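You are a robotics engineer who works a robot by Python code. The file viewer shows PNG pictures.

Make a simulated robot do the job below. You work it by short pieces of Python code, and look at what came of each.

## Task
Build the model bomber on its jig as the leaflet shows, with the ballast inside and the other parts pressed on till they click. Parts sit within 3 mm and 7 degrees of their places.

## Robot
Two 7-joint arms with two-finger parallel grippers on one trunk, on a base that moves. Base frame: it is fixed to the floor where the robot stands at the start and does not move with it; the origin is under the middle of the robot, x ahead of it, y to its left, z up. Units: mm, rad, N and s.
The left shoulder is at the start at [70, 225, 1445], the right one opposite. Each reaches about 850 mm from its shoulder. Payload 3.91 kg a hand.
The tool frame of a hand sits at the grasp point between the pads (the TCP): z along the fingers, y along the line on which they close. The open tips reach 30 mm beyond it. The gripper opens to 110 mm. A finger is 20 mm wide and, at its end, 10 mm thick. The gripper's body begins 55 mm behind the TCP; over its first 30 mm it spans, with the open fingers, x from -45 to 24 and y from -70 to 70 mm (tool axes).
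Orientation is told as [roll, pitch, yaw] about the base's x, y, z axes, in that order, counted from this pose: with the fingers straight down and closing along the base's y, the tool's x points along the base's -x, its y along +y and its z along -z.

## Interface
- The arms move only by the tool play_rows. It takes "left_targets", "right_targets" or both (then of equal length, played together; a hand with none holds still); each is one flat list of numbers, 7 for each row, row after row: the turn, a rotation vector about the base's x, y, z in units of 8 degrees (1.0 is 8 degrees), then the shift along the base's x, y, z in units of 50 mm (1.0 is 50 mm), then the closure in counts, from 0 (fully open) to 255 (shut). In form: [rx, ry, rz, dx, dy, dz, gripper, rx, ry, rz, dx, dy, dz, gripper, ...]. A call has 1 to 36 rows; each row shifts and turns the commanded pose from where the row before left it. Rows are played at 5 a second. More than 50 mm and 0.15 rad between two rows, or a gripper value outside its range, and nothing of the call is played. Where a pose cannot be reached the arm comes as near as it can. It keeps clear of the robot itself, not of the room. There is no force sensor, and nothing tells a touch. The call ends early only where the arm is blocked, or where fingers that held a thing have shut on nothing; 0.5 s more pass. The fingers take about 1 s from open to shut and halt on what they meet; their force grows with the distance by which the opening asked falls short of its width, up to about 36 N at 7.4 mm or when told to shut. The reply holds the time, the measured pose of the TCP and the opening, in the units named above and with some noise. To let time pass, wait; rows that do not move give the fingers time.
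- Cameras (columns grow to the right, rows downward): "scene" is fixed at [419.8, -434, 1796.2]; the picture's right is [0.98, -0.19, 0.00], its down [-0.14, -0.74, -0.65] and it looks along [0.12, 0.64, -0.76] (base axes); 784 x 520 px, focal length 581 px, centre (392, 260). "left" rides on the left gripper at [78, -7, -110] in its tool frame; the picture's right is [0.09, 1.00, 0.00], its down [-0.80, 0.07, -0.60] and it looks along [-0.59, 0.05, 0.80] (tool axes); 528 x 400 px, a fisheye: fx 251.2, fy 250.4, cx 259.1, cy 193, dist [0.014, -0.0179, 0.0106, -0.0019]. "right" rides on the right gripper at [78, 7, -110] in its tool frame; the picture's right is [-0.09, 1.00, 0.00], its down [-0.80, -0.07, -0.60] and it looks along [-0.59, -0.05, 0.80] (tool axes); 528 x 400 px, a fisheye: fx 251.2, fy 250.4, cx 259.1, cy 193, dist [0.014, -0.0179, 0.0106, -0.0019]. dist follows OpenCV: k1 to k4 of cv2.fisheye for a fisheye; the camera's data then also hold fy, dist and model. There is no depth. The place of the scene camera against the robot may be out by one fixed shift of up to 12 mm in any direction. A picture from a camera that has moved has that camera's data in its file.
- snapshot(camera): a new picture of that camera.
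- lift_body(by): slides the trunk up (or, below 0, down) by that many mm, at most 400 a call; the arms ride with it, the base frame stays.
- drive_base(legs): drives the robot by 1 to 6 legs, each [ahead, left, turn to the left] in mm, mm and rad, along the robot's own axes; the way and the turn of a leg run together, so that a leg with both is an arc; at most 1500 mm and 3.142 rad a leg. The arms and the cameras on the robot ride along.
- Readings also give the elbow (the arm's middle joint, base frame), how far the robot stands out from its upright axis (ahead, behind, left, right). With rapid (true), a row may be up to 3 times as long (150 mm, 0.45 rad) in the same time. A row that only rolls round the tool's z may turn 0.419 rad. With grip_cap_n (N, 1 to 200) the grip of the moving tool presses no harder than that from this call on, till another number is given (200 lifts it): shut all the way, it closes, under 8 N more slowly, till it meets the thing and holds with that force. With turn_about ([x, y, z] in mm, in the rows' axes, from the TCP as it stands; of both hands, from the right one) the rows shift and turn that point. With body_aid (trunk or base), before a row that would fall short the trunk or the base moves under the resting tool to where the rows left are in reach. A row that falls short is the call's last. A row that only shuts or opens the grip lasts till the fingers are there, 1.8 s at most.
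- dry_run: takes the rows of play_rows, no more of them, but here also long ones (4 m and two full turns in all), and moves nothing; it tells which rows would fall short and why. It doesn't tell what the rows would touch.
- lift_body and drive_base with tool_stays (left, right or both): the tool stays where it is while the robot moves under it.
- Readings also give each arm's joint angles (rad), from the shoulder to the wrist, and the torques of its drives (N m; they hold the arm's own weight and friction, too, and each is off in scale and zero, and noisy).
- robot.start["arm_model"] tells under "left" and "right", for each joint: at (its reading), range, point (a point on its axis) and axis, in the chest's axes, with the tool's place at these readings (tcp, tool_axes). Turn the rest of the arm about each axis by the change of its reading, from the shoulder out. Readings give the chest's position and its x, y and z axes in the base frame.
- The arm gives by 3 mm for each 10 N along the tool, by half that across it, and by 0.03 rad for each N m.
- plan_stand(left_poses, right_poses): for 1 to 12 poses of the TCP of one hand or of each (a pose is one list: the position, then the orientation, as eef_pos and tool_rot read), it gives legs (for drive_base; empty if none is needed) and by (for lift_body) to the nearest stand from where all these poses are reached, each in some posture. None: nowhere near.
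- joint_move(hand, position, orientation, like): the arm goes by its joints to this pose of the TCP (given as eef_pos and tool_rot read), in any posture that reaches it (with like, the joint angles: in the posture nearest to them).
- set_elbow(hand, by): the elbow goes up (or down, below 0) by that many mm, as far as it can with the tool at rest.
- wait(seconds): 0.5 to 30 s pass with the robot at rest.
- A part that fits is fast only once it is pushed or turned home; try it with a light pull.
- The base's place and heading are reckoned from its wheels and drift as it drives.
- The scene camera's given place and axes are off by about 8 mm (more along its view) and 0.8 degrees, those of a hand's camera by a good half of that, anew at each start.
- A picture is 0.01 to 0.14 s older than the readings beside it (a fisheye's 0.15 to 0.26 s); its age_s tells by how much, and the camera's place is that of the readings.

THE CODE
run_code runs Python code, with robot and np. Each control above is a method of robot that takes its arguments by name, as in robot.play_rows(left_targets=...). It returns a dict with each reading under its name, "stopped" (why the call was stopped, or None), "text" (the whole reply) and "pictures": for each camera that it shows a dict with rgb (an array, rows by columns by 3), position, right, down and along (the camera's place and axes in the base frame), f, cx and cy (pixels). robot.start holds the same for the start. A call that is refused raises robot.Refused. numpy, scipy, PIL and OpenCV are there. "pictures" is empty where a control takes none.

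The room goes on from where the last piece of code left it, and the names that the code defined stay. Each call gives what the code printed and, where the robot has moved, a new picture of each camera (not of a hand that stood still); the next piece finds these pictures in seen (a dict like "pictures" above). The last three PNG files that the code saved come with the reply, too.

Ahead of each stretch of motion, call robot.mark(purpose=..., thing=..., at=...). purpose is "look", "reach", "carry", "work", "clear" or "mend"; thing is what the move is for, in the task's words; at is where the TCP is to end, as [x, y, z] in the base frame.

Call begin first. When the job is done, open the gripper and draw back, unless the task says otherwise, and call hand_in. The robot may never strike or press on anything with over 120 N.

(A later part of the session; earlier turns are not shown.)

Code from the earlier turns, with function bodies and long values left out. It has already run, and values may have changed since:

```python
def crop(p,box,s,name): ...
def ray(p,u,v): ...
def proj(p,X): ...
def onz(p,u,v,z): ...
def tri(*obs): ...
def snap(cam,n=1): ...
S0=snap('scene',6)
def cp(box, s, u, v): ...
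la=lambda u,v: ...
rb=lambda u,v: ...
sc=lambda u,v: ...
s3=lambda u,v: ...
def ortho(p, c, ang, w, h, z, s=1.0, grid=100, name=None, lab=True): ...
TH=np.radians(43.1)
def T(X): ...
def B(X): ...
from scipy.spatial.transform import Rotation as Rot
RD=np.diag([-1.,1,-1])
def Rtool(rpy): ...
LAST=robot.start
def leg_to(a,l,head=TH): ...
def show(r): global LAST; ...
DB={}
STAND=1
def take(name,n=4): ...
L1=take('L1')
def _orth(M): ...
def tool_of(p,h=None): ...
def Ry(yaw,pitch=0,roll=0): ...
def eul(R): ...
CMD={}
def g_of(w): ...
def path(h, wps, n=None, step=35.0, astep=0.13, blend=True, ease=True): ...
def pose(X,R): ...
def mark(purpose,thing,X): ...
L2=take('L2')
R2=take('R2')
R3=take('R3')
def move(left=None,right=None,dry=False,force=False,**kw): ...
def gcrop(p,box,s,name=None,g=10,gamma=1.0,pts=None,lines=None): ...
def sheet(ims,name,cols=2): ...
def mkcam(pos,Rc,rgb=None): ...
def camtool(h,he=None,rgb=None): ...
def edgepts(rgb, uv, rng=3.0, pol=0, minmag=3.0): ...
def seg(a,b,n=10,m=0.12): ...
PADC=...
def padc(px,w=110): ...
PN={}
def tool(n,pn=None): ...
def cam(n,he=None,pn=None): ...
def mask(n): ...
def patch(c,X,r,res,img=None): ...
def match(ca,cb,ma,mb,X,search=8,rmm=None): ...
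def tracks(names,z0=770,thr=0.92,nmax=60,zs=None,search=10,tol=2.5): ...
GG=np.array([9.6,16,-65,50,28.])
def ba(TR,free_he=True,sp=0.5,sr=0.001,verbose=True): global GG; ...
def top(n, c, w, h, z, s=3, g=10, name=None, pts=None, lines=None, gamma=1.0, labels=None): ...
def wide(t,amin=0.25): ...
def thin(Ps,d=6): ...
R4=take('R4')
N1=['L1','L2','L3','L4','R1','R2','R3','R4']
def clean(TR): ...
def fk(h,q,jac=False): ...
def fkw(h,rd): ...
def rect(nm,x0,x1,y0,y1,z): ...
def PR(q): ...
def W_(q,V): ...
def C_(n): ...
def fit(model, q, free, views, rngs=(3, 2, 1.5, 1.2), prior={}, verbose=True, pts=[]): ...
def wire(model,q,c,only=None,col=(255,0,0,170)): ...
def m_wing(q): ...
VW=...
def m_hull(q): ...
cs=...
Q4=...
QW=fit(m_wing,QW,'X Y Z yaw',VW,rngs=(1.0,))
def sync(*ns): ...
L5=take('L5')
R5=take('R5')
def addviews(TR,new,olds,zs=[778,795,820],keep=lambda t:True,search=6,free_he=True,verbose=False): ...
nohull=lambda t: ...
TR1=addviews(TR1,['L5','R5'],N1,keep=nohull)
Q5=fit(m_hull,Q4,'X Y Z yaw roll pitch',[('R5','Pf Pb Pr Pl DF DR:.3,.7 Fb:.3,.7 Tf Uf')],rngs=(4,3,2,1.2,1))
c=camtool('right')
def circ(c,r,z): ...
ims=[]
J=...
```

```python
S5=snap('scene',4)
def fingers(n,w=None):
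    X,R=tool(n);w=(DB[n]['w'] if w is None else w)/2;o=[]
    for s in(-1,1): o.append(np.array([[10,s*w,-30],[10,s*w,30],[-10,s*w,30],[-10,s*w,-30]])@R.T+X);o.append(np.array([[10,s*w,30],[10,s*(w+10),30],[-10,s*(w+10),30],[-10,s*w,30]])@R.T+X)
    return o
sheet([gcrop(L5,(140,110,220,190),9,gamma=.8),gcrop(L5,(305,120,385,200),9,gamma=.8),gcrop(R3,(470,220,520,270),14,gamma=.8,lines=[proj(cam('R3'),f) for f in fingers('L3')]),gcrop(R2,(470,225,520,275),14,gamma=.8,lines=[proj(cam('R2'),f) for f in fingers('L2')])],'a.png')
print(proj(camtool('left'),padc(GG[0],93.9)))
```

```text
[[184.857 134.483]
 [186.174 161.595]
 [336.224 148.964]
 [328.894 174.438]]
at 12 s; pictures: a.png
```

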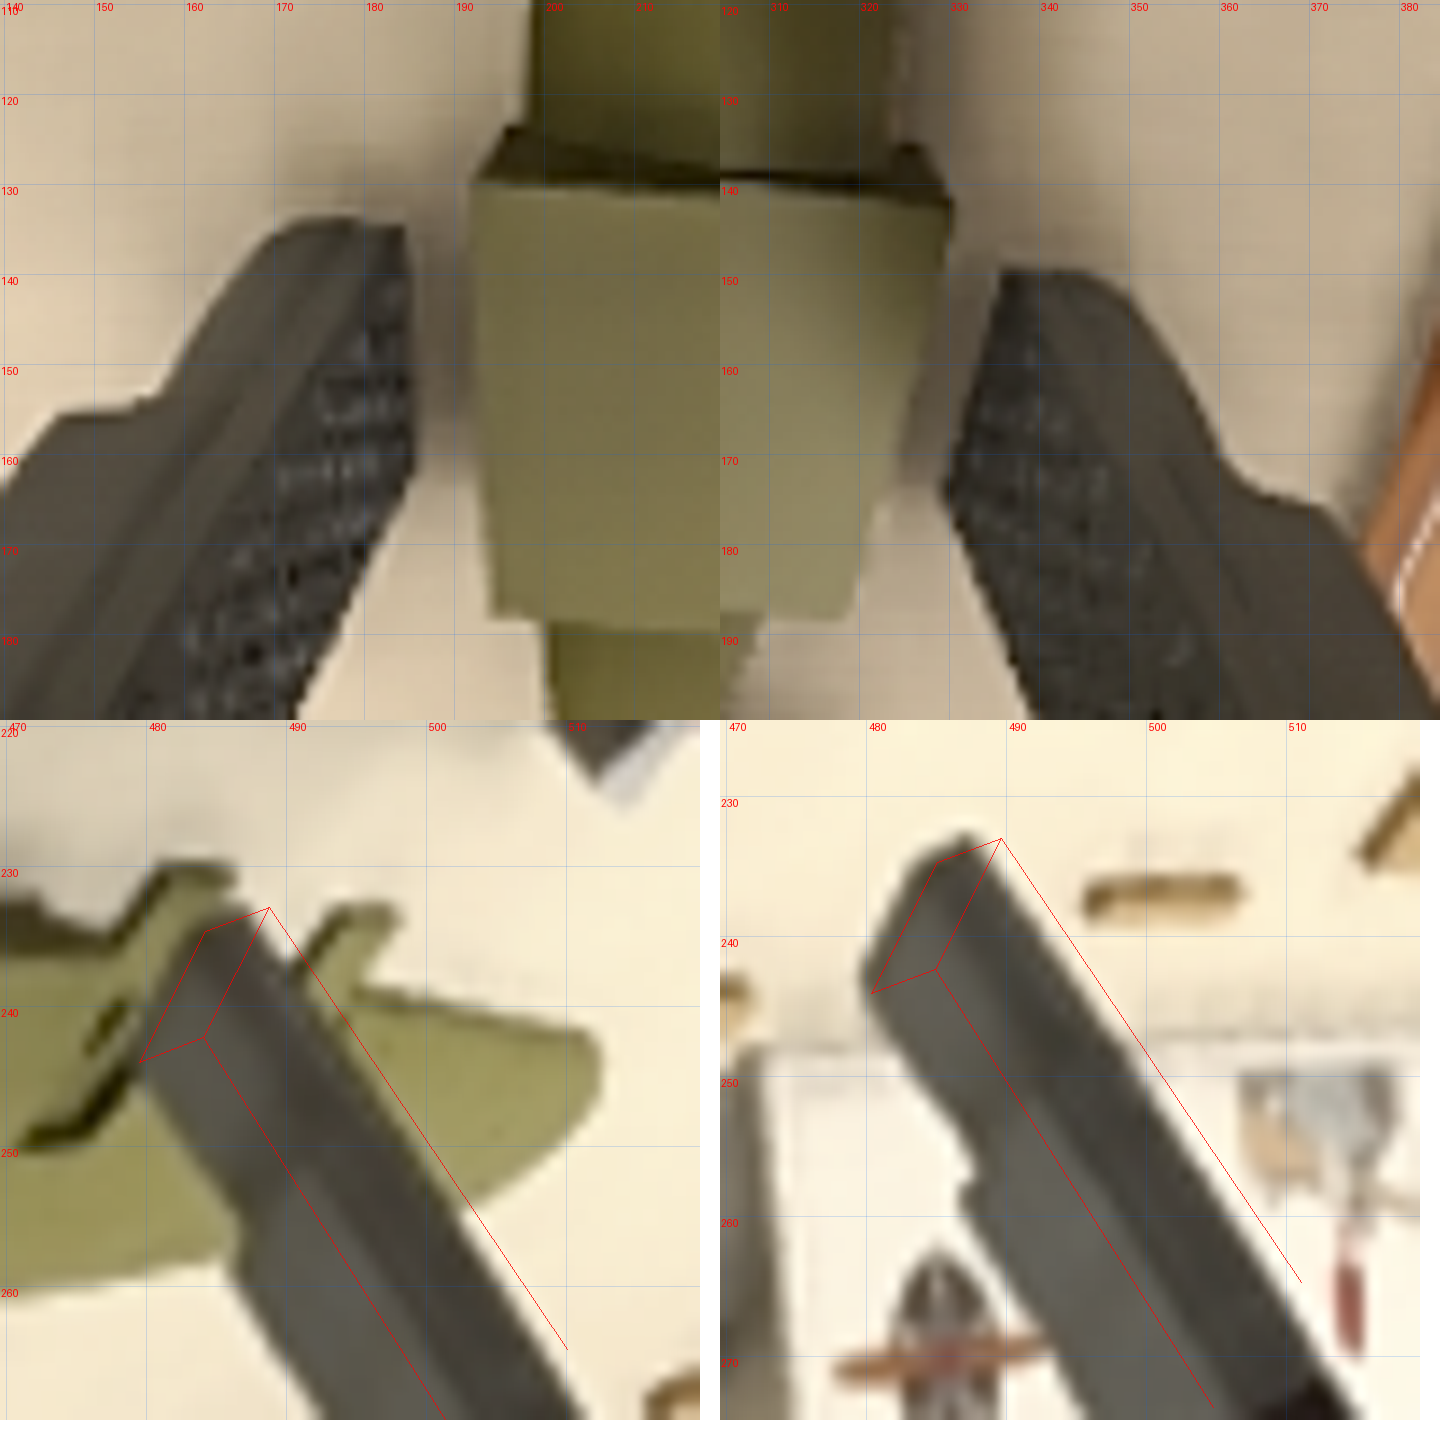

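```python
def m_pad(q):
    M={}
    for w in q['ws']:
        for s,sn in((-1,'m'),(1,'p')):
            y=s*(w/2+q['gap'])
            M['t%s%d'%(sn,w)]=((q['px'],y,30),(-q['px'],y,30));M['l%s%d'%(sn,w)]=((-q['px'],y,30),(-q['px'],y,-5));M['n%s%d'%(sn,w)]=((q['px'],y,30),(q['px'],y+s*4,30))
    return M
QP=dict(X=0,Y=0,Z=0,roll=0,pitch=0,yaw=0,gap=0.3,px=9.6,ws=[110,100.1,26])
ct=lambda n:camtool(DB[n]['hand'],rgb=DB[n]['rgb'])
QP=fit(m_pad,QP,'X Y Z yaw roll gap px',[(ct('R0'),'tm110 tp110 lm110 nm110 np110'),(ct('R1'),'tp110 lp110:.5,1 np110'),(ct('R3'),'tp100 lp100:0,.3 np100'),(ct('R4'),'tm26:0,.7 tp26 lp26 lm26:.1,.5 nm26 np26')],rngs=(2,1.2))
QP2=dict(X=0,Y=0,Z=0,roll=0,pitch=0,yaw=0,gap=QP['gap'],px=9.6,ws=[109.8,102,93.9])
QP2=fit(m_pad,QP2,'X Y Z yaw roll px',[(ct('L0'),'tm109 lm109:0,.5 nm109'),(ct('L2'),'tp109 lp109 np109'),(ct('L4'),'tm102 lm102 nm102 tp102 lp102 np102'),(ct('L5'),'tm93 tp93 lm93 lp93 nm93 np93')],rngs=(2,1.2))
```

```text
X=-0.61(0.14) Y=-0.40(0.10) Z=1.08(0.25) yaw=-0.26(0.10) roll=-0.32(0.15) gap=0.39(0.07) px=9.55(0.07)
  rms 0.23 off: []
X=-0.53(0.05) Y=-0.08(0.13) Z=1.03(0.11) yaw=-0.04(0.11) roll=-0.13(0.16) px=9.56(0.05)
  rms 0.15 off: []
at 12 s; pictures: none, as the robot has not moved
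```

```python
GAP=0.39;PZ=29.5
def padc(px,w=110): return np.array([[px,-w/2-GAP,PZ],[-px,-w/2-GAP,PZ],[px,w/2+GAP,PZ],[-px,w/2+GAP,PZ]])
for h,q in(('right',QP),('left',QP2)):
    V=padc(q['px']);V[:,2]=30;PADC[h]=proj(camtool(h),W_(q,V))
e=ba(TR1)
mark('reach','lower fuselage half (right hand) and wing (left hand)',[520.1,-591.2,816.5])
move(right=[(CMD['right'][0]+[0.5,0,4],None,None)],left=[(None,None,None)],quiet=False)
move(right=[(None,None,255)],left=[(None,None,255)])
L6=take('L6');R6=take('R6')
```

```text
L1 164 med 0.08 [-0.03 -0.28 -0.1 ] [ 0.001  0.003 -0.025]
L2 197 med 0.10 [ 0.   -0.11  0.34] [-0.011  0.003  0.003]
L3 119 med 0.10 [-0.25  0.89  0.8 ] [ 0.017 -0.024 -0.014]
L4 104 med 0.12 [-1.13 -0.51  0.33] [ 0.     0.018 -0.044]
L5 80 med 0.10 [ 1.01 -0.07 -0.87] [ 0.006 -0.013  0.061]
R1 201 med 0.10 [ 0.04 -0.03  0.08] [-0.009  0.019  0.042]
R2 213 med 0.10 [ 0.51  0.1  -0.34] [-0.017 -0.018 -0.082]
R3 63 med 0.15 [-0.08  0.22 -0.22] [-0.043  0.003  0.045]
R4 31 med 0.09 [-0.24 -0.37 -0.22] [-0.002  0.012 -0.014]
R5 27 med 0.08 [0.17 0.18 0.2 ] [-0.002 -0.009  0.006]
left [-5.426 -0.825  0.585] [ 0.149 -0.087 -0.931]
right [ 2.605  0.644 -4.846] [ 0.192 -0.406  0.014]
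GG [  9.564  22.981 -63.389  45.876  25.145] grip res 0.10416581458107999 0.17441013011082873
1 rows: every row is in reach
left t=13.5 cmd [ 714.9 -103.7  809.2] [ 0.    0.   89.14] | read [ 713.9 -104.3  810. ] w 93.9
   q [0.461, -0.119, -0.066, 0.979, 0.595, -1.421, 1.077] tau [13.25, -2.76, -1.42, 7.55, -0.07, -0.16, -0.09] elb [ 369. -103. 1068.] trunk 120.0
right t=13.5 cmd [ 520.2 -591.2  816.5] [ 0.   0.  80.3] | read [ 519.7 -589.3  815. ] w 19.9
   q [-0.113, -0.07, 0.454, 1.709, -1.005, -1.581, -0.857] tau [4.34, 1.87, 0.17, 10.13, 0.19, -0.06, 0.08] elb [ 201. -500. 1026.] trunk 120.0
EXTRA ["left joints allow a turn about the tool's z of: [6.283, -0.698]", "right joints allow a turn about the tool's z of: [5.76, -2.443]"]
1 rows: every row is in reach
left t=14.9 cmd [ 714.9 -103.7  809.2] [ 0.    0.   89.14] | read [ 713.8 -104.9  810.1] w 79.4
   q [0.461, -0.122, -0.059, 0.981, 0.595, -1.419, 1.077] tau [13.51, -2.18, -0.73, 7.55, -0.21, 0.05, -0.23] elb [ 369. -103. 1068.] trunk 120.0
right t=14.9 cmd [ 520.2 -591.2  816.5] [ 0.   0.  80.3] | read [ 519.8 -588.9  815.4] w 6.8
   q [-0.112, -0.072, 0.454, 1.709, -1.005, -1.585, -0.857] tau [4.88, 1.66, 1.14, 9.53, 0.04, -0.16, -0.04] elb [ 199. -503. 1024.] trunk 120.0
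EXTRA ["left joints allow a turn about the tool's z of: [6.283, -0.698]", "right joints allow a turn about the tool's z of: [5.76, -2.443]"]
at 15 s; pictures: scene, right, left
```

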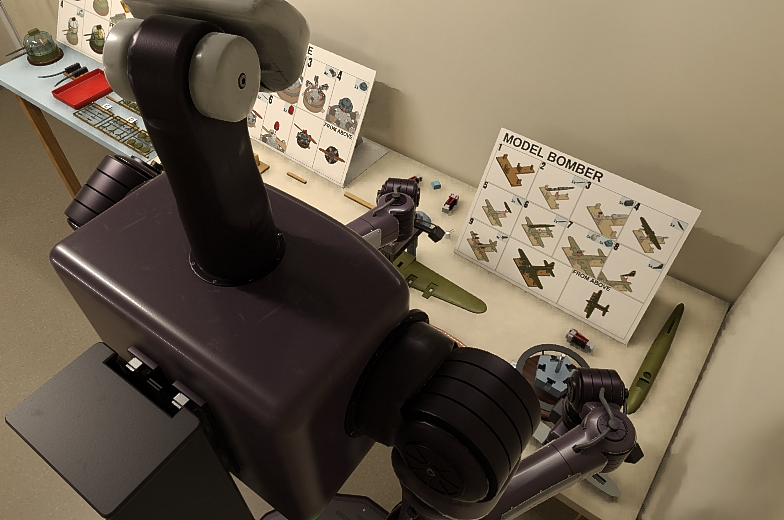

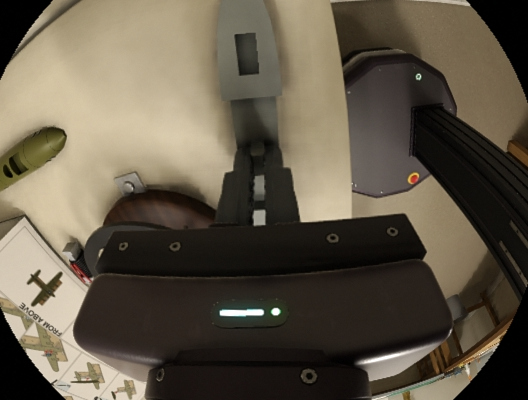

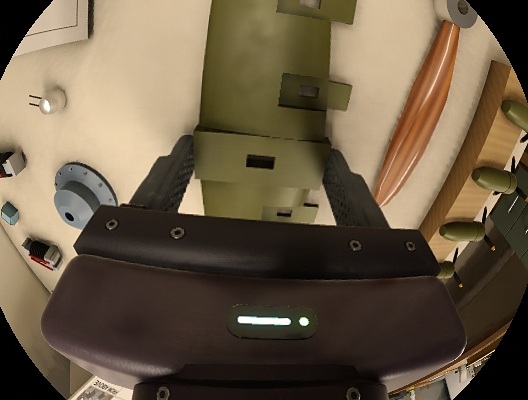

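```python
def setpose(q,X,R):
    q=dict(q);q['X'],q['Y'],q['Z']=map(float,X);q['roll'],q['pitch'],q['yaw']=Rot.from_matrix(R).as_euler('xyz',degrees=True);return q
def inhand(q,n):
    X,R=tool(n);Xp,Rp=PR(q);o=(R.T@(Xp-X),R.T@Rp)
    print('in hand: origin',o[0].round(2),'rpy',Rot.from_matrix(RD@o[1]).as_euler('xyz',degrees=True).round(2));return o
def held(q,g,n):
    X,R=tool(n);return setpose(q,X+R@g[0],R@g[1])
QW=fit(m_wing,QW,'X Y Z yaw roll b0 b1 bw hl hw t x1 y1 x2 y2 el ew ez tf tw',VW+[('L5','Bf Bb Br:.6,1 Hf Hb Hr Hl Gl T0f T1f T1r:0,.3 T1l:0,.25 E1b E1r E1l E1f E2l')],rngs=(2,1.2,1.0,1.0),prior=dict(roll=.3))
QW6=fit(m_wing,QW,'X Y Z yaw roll pitch',[('L6','Bf:.85,1 Bb:.85,1 Br:.6,1 Hf Hb Hr Hl T0f T1f T1r:0,.3 T1l:0,.25 E1b E1r E1l E2l')],rngs=(3,2,1.0,),prior=dict(roll=.3,pitch=.3))
GW=inhand(QW6,'L6')
Q6=fit(m_hull,Q5,'X Y Z yaw roll pitch',[('R6','Pf Pb Pr Pl DF DR:.4,.6 Fb:.4,.6 Tf')],rngs=(4,3,2,1.2,1),prior=dict(roll=.5,yaw=.5));GH=inhand(Q6,'R6')
sheet([gcrop(L1,(440,90,528,260),6,gamma=.9),gcrop(L2,(420,140,528,300),6,gamma=.9)],'a.png')
gcrop(S0,(145,140,275,215),11,'b.png')
```

```text
X=714.09(0.05) Y=-104.02(0.04) Z=788.72(0.07) yaw=-1.08(0.05) roll=-0.24(0.08) b0=-40.28(0.07) b1=40.29(0.08) bw=33.09(0.12) hl=16.54(0.09) hw=8.77(0.09) t=10.56(0.13) x1=-22.28(0.08) y1=43.98(0.05) x2=-15.16(0.12) y2=94.25(0.07) el=9.84(0.10) ew=6.15(0.09) ez=-9.40(0.11) tf=24.78(0.07) tw=16.70(0.08)
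  rms 0.27 off: [('L4', 'E0b', -0.41), ('L4', 'E1b', 0.4), ('L4', 'E2f', 1.01), ('L3', 'E0b', 0.86), ('L3', 'T0r', -0.51), ('L5', 'T1f', 0.42)]
X=713.84(0.06) Y=-103.94(0.06) Z=789.86(0.14) yaw=-0.99(0.09) roll=-0.65(0.14) pitch=0.57(0.28)
  rms 0.24 off: [('L6', 'E1b', -0.4)]
in hand: origin [-0.49 -0.12 21.18] rpy [ -0.83   0.66 -89.92]
X=518.16(0.33) Y=-592.89(0.09) Z=791.52(0.19) yaw=80.14(0.28) roll=-0.02(0.49) pitch=-0.39(0.18)
  rms 0.24 off: []
in hand: origin [ 2.33 -0.23 23.96] rpy [-0.24 -0.23  0.1 ]
at 15 s; pictures: a.png, b.png
```

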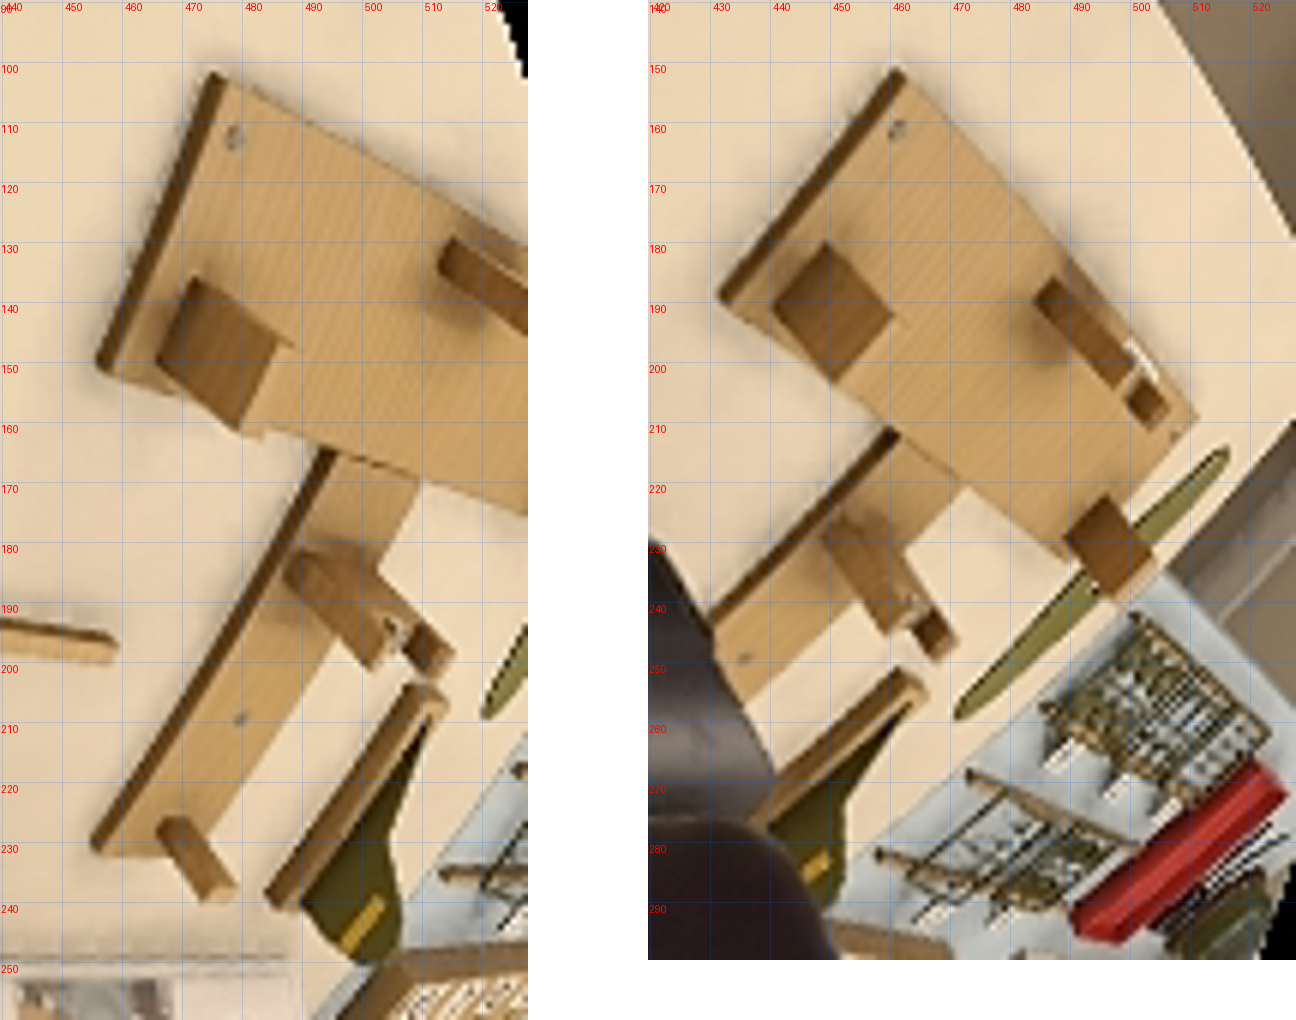

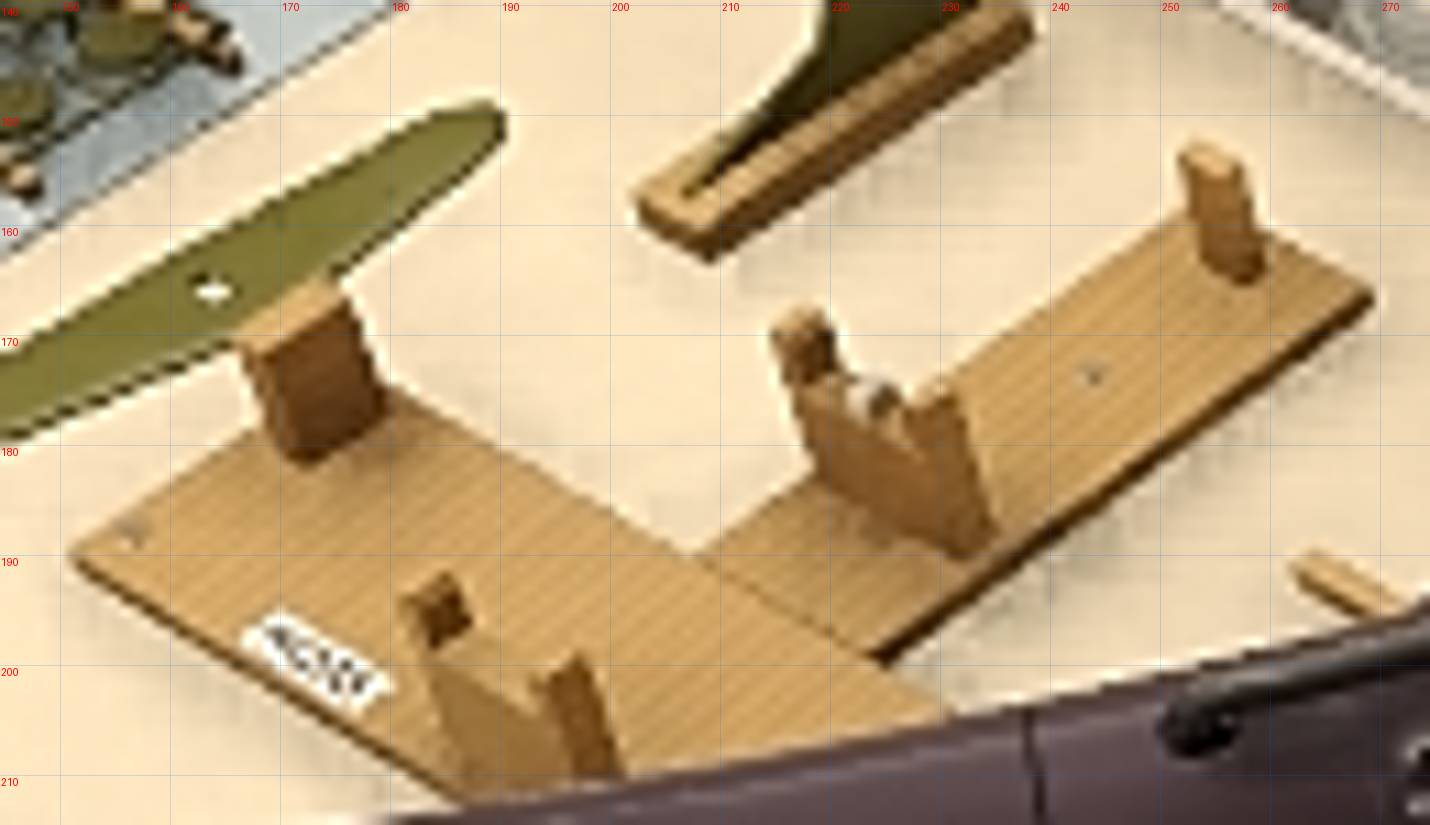

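```python
c1=cam('L1');c2=cam('L2')
def height(c,base,u,v):
    o,d=ray(c,u,v);t=np.dot(base[:2]-o[:2],d[:2])/np.dot(d[:2],d[:2]);return (o+t*d)
print('plate corner bottom',onz(c1,474.5,101.3,778),onz(c2,461.3,150.7,778),'top',height(c1,onz(c1,474.5,101.3,778),477.5,103))
for nm,b,t in(('wing post front',(472,135.7),(486,146)),('wing post back',(465.3,150.3),(479.5,161.5)),('mid cradle back',(486.6,186),(501,201.5)),('tail post back',(465.3,228.6),(474,239.5))):
    X=onz(c1,*b,784);print(nm,X,height(c1,X,*t))
print('front cradle',onz(c1,515,129,784),onz(c1,512.3,134,784),'screw',onz(c1,479.5,209.5,784),onz(c2,435.7,249.3,784),'left post',onz(c2,496,222,784),onz(c2,489,229.3,784))
print('fin holder',onz(c1,507.5,203,778),onz(c1,483.5,239,778),'fin top',height(c1,np.array([800,535.]),500,250))
print('tailplane',onz(c2,516,214.5,780),onz(c2,471,259,780))
Lp=[pose([620,425,z],Ry(90)) for z in(850,900)]+[pose([787,425,855],Ry(90)),pose([640,620,809],Ry(0))]
Rp=[pose([620,425,z],Ry(0)) for z in(850,900)]+[pose([690,425,858],Ry(0)),pose([553,425,860],Ry(0)),pose([742,238,810],Ry(40))]
print(robot.plan_stand(left_poses=Lp,right_poses=Rp)['text'])
```

```text
plate corner bottom [551.662 269.888 778.   ] [550.873 271.712 778.   ] top [551.776 269.883 785.162]
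wing post front [603.642 286.761 784.   ] [603.245 286.837 818.91 ]
wing post back [630.249 285.567 784.   ] [629.031 285.896 820.694]
mid cradle back [686.738 396.818 784.   ] [686.907 396.762 831.63 ]
tail post back [795.881 413.97  784.   ] [794.157 414.921 818.809]
front cradle [563.141 401.217 784.   ] [573.852 398.998 784.   ] screw [742.916 420.477 784.   ] [743.124 421.739 784.   ] left post [608.439 554.677 784.   ] [634.058 552.939 784.   ]
fin holder [722.475 533.272 778.   ] [835.815 534.694 778.   ] fin top [812.494 529.074 838.362]
tailplane [556.539 634.88  780.   ] [732.421 619.449 780.   ]
legs: [[150.0, 675.0, 0.0]]
by: 0.0
at 15 s; pictures: scene
```

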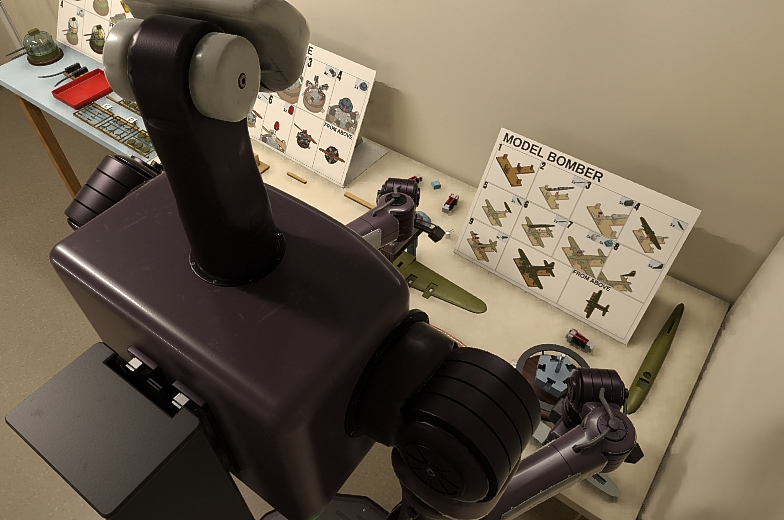

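```python
print('legs',T(onz(S0,203,357,0)),T(onz(S0,213,317,0)))
c=cam('R5');print('base outline',[ (onz(c,u,v,200)[:2]-[145,-290.5]).round(0).tolist() for u,v in((362,55),(400,53),(440,72),(457,110),(452,150),(420,186),(385,198),(352,194))])
sync('L6','R6')
mark('carry','lower fuselage half (right hand) and wing (left hand)',[625,300,915])
r=robot.lift_body(by=80);show(r)
assert not r['stopped'] and r['left_gripper_width']>70 and r['right_gripper_width']>4
for h in CMD: CMD[h][0]=CMD[h][0]+[0,0,80]
L7=take('L7');R7=take('R7')
move(left=[([520,120,915],Ry(89),None)],right=[([500,-330,915],Ry(0),None)],dry=True)
```

```text
legs [495.739 587.531   0.   ] [636.746 689.783   0.   ]
base outline [[81.0, -256.0], [-48.0, -251.0], [-205.0, -178.0], [-294.0, -30.0], [-292.0, 140.0], [-148.0, 285.0], [16.0, 305.0], [158.0, 246.0]]
sync left [-1.23 -0.78  1.8 ] [ 0.18 -0.1  -0.22]
sync right [-1.78  0.53 -1.01] [ 0.19  0.19 -0.26]
t 16.4 stopped None
left [ 714.24  -105.212  889.7  ] [-0.115 -0.344 88.909] w 79.4 q [0.463, -0.127, -0.054, 0.974, 0.618, -1.412, 1.054] tau [14.3, -1.76, -1.65, 8.98, 0.06, -0.17, -0.15] elb [ 367.673 -104.115 1149.1  ]
right [ 520.632 -590.326  896.4  ] [ 0.172 -0.229 80.029] w 6.8 q [-0.115, -0.068, 0.45, 1.709, -0.99, -1.581, -0.869] tau [5.15, 1.45, 0.68, 10.44, 0.04, -0.12, -0.01] elb [ 197.691 -503.829 1102.2  ]
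base [ 145.266 -290.561] -0.2427569242144261 chest z 1404.8 [624.0, 265.0, 286.0, 402.0]
12 rows: every row is in reach
at 16 s; pictures: scene, right, left
```

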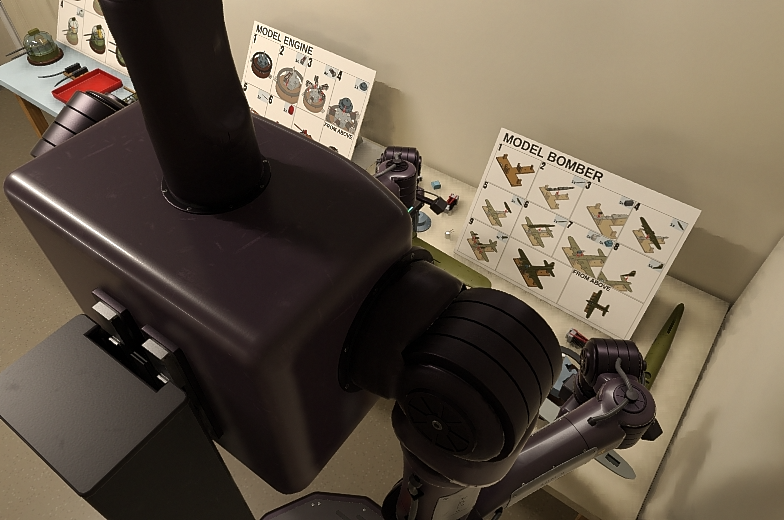

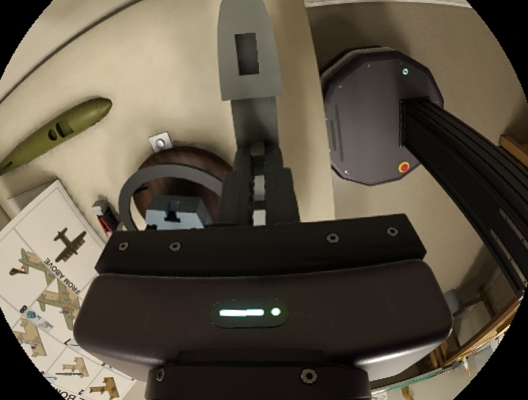

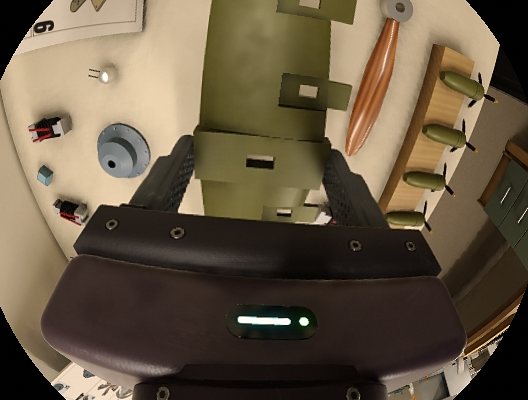

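```python
mark('carry','lower fuselage half (right hand) and wing (left hand)',[620,300,915])
move(left=[([530,150,915],Ry(89),None)],right=[([515,-300,915],Ry(0),None)])
HW=[((-225,225),(-50,50),(20,33))];HH=[((-215,112),(-19,19),(18,40))]
L8=take('L8');R8=take('R8')
for n in('L6','L7','L8'): DB[n]['held']=HW
for n in('R6','R7','R8'): DB[n]['held']=HH
def basepose(rd):
    x,y,hd=rd['robot x, y, heading'];return T([x,y,0]),Rot.from_euler('z',hd-TH).as_matrix()
def drive(a,l,head=0,**kw):
    global STAND
    X0,R0_=basepose(LAST);r=robot.drive_base(legs=[leg_to(a,l,TH+np.radians(head))],**kw);show(r);X1,R1_=basepose(r);STAND+=1
    for h in CMD: CMD[h][0]=X1+R1_@R0_.T@(CMD[h][0]-X0);CMD[h][1]=R1_@R0_.T@CMD[h][1]
    print([l for l in r['text'].split('\n') if not l.startswith(('time','left_','right_','trunk','robot x','stands','chest'))])
    return r
assert LAST['left_gripper_width']>70 and LAST['right_gripper_width']>4
drive(250,310)
L9=take('L9');R9=take('R9');L9['held']=HW;R9['held']=HH
crop(L8,(0,0,528,400),2,'a.png')
```

```text
12 rows: every row is in reach
left t=19.8 cmd [530. 150. 915.] [ 0.  0. 89.] | read [528.7 153.7 912.1] w 79.4
   q [-0.007, 0.03, 0.494, 1.616, 0.511, -1.627, 0.553] tau [7.06, 4.89, -0.28, 9.09, 0.02, -0.1, -0.07] elb [ 232.  -44. 1106.] trunk 40.0
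right t=19.8 cmd [ 515. -300.  915.] [0. 0. 0.] | read [ 515.8 -298.6  914.3] w 6.8
   q [-0.035, 0.023, -0.614, 1.67, -0.052, -1.63, 0.658] tau [4.81, -4.52, 0.83, 10.92, 0.09, -0.06, -0.04] elb [ 220. -509. 1109.] trunk 40.0
EXTRA ["left joints allow a turn about the tool's z of: [5.061, -3.142]", "right joints allow a turn about the tool's z of: [3.491, -2.967]"]
t 24.2 stopped None
left [622.88  757.095 914.3  ] [-0.057  0.057 89.712] w 79.4 q [-0.003, 0.03, 0.494, 1.614, 0.511, -1.63, 0.553] tau [6.45, 5.43, -0.35, 9.09, 0.06, -0.15, -0.08] elb [ 329.929  553.806 1106.1  ]
right [616.728 304.872 914.   ] [-0.115  0.115  0.96 ] w 6.8 q [-0.035, 0.023, -0.613, 1.672, -0.052, -1.63, 0.656] tau [4.83, -4.41, 0.99, 10.81, 0.08, 0.01, -0.02] elb [ 322.734   94.615 1104.1  ]
base [246.818 312.199] 0.38749665042948 chest z 1404.7 [437.0, 265.0, 495.0, 289.0]
[]
at 24 s; pictures: scene, right, left, a.png
```

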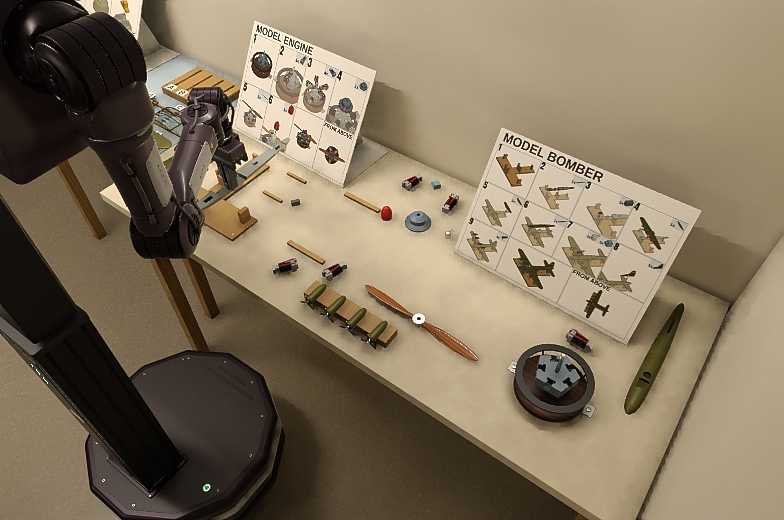

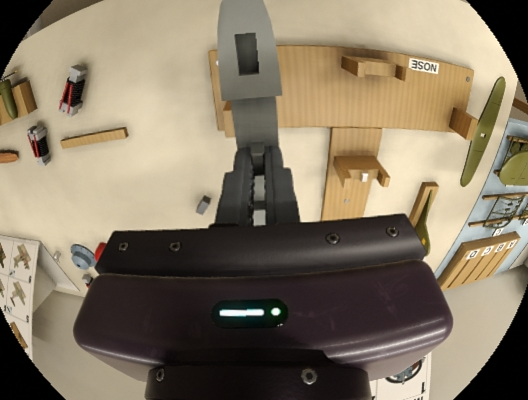

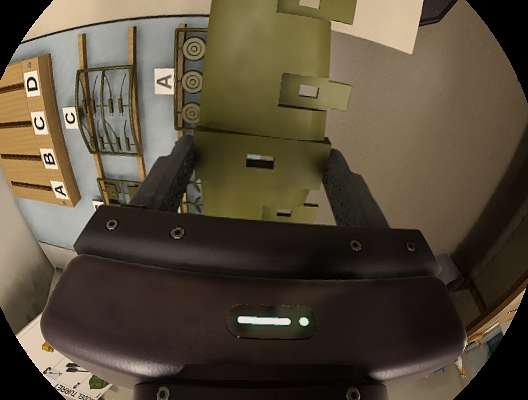

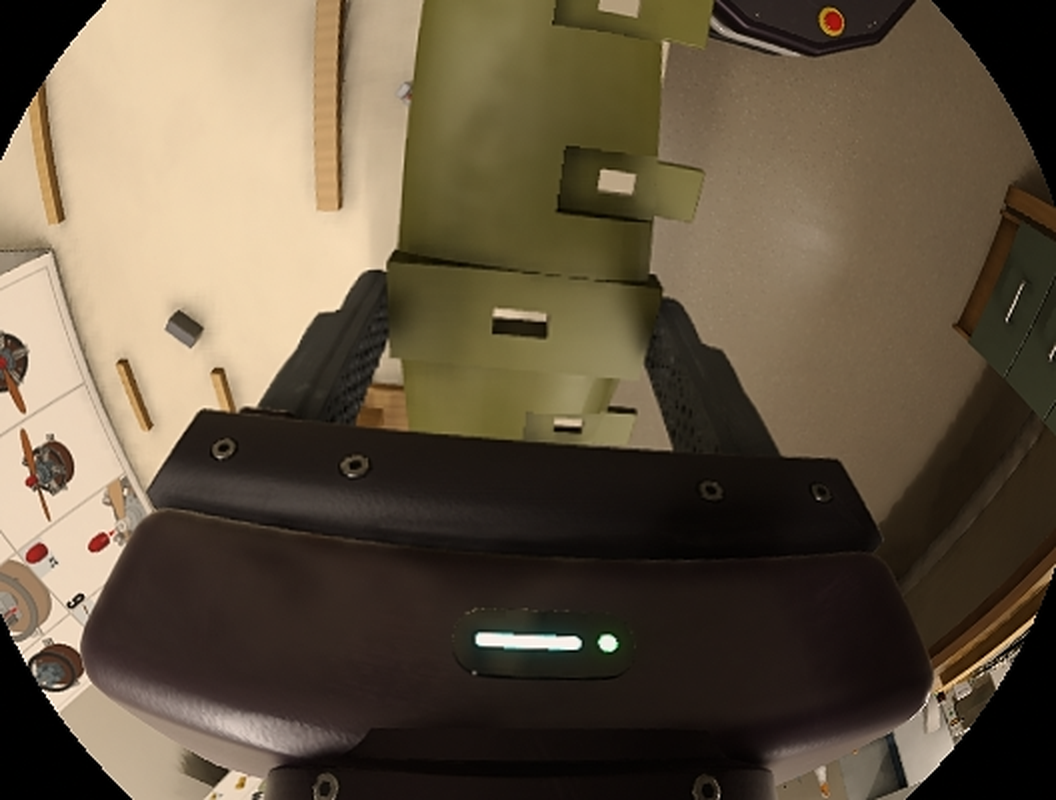

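```python
S9=snap('scene',5)
gcrop(R9,(315,40,490,225),8,'a.png')
gcrop(R9,(325,145,400,200),18,'b.png',g=5)
sheet([gcrop(R5,(10,245,90,325),9),gcrop(R7,(0,200,110,360),4.5),gcrop(L2,(0,130,120,270),5),gcrop(R4,(5,220,85,300),9)],'c.png')
```

```text
at 24 s; pictures: a.png, b.png, c.png
```

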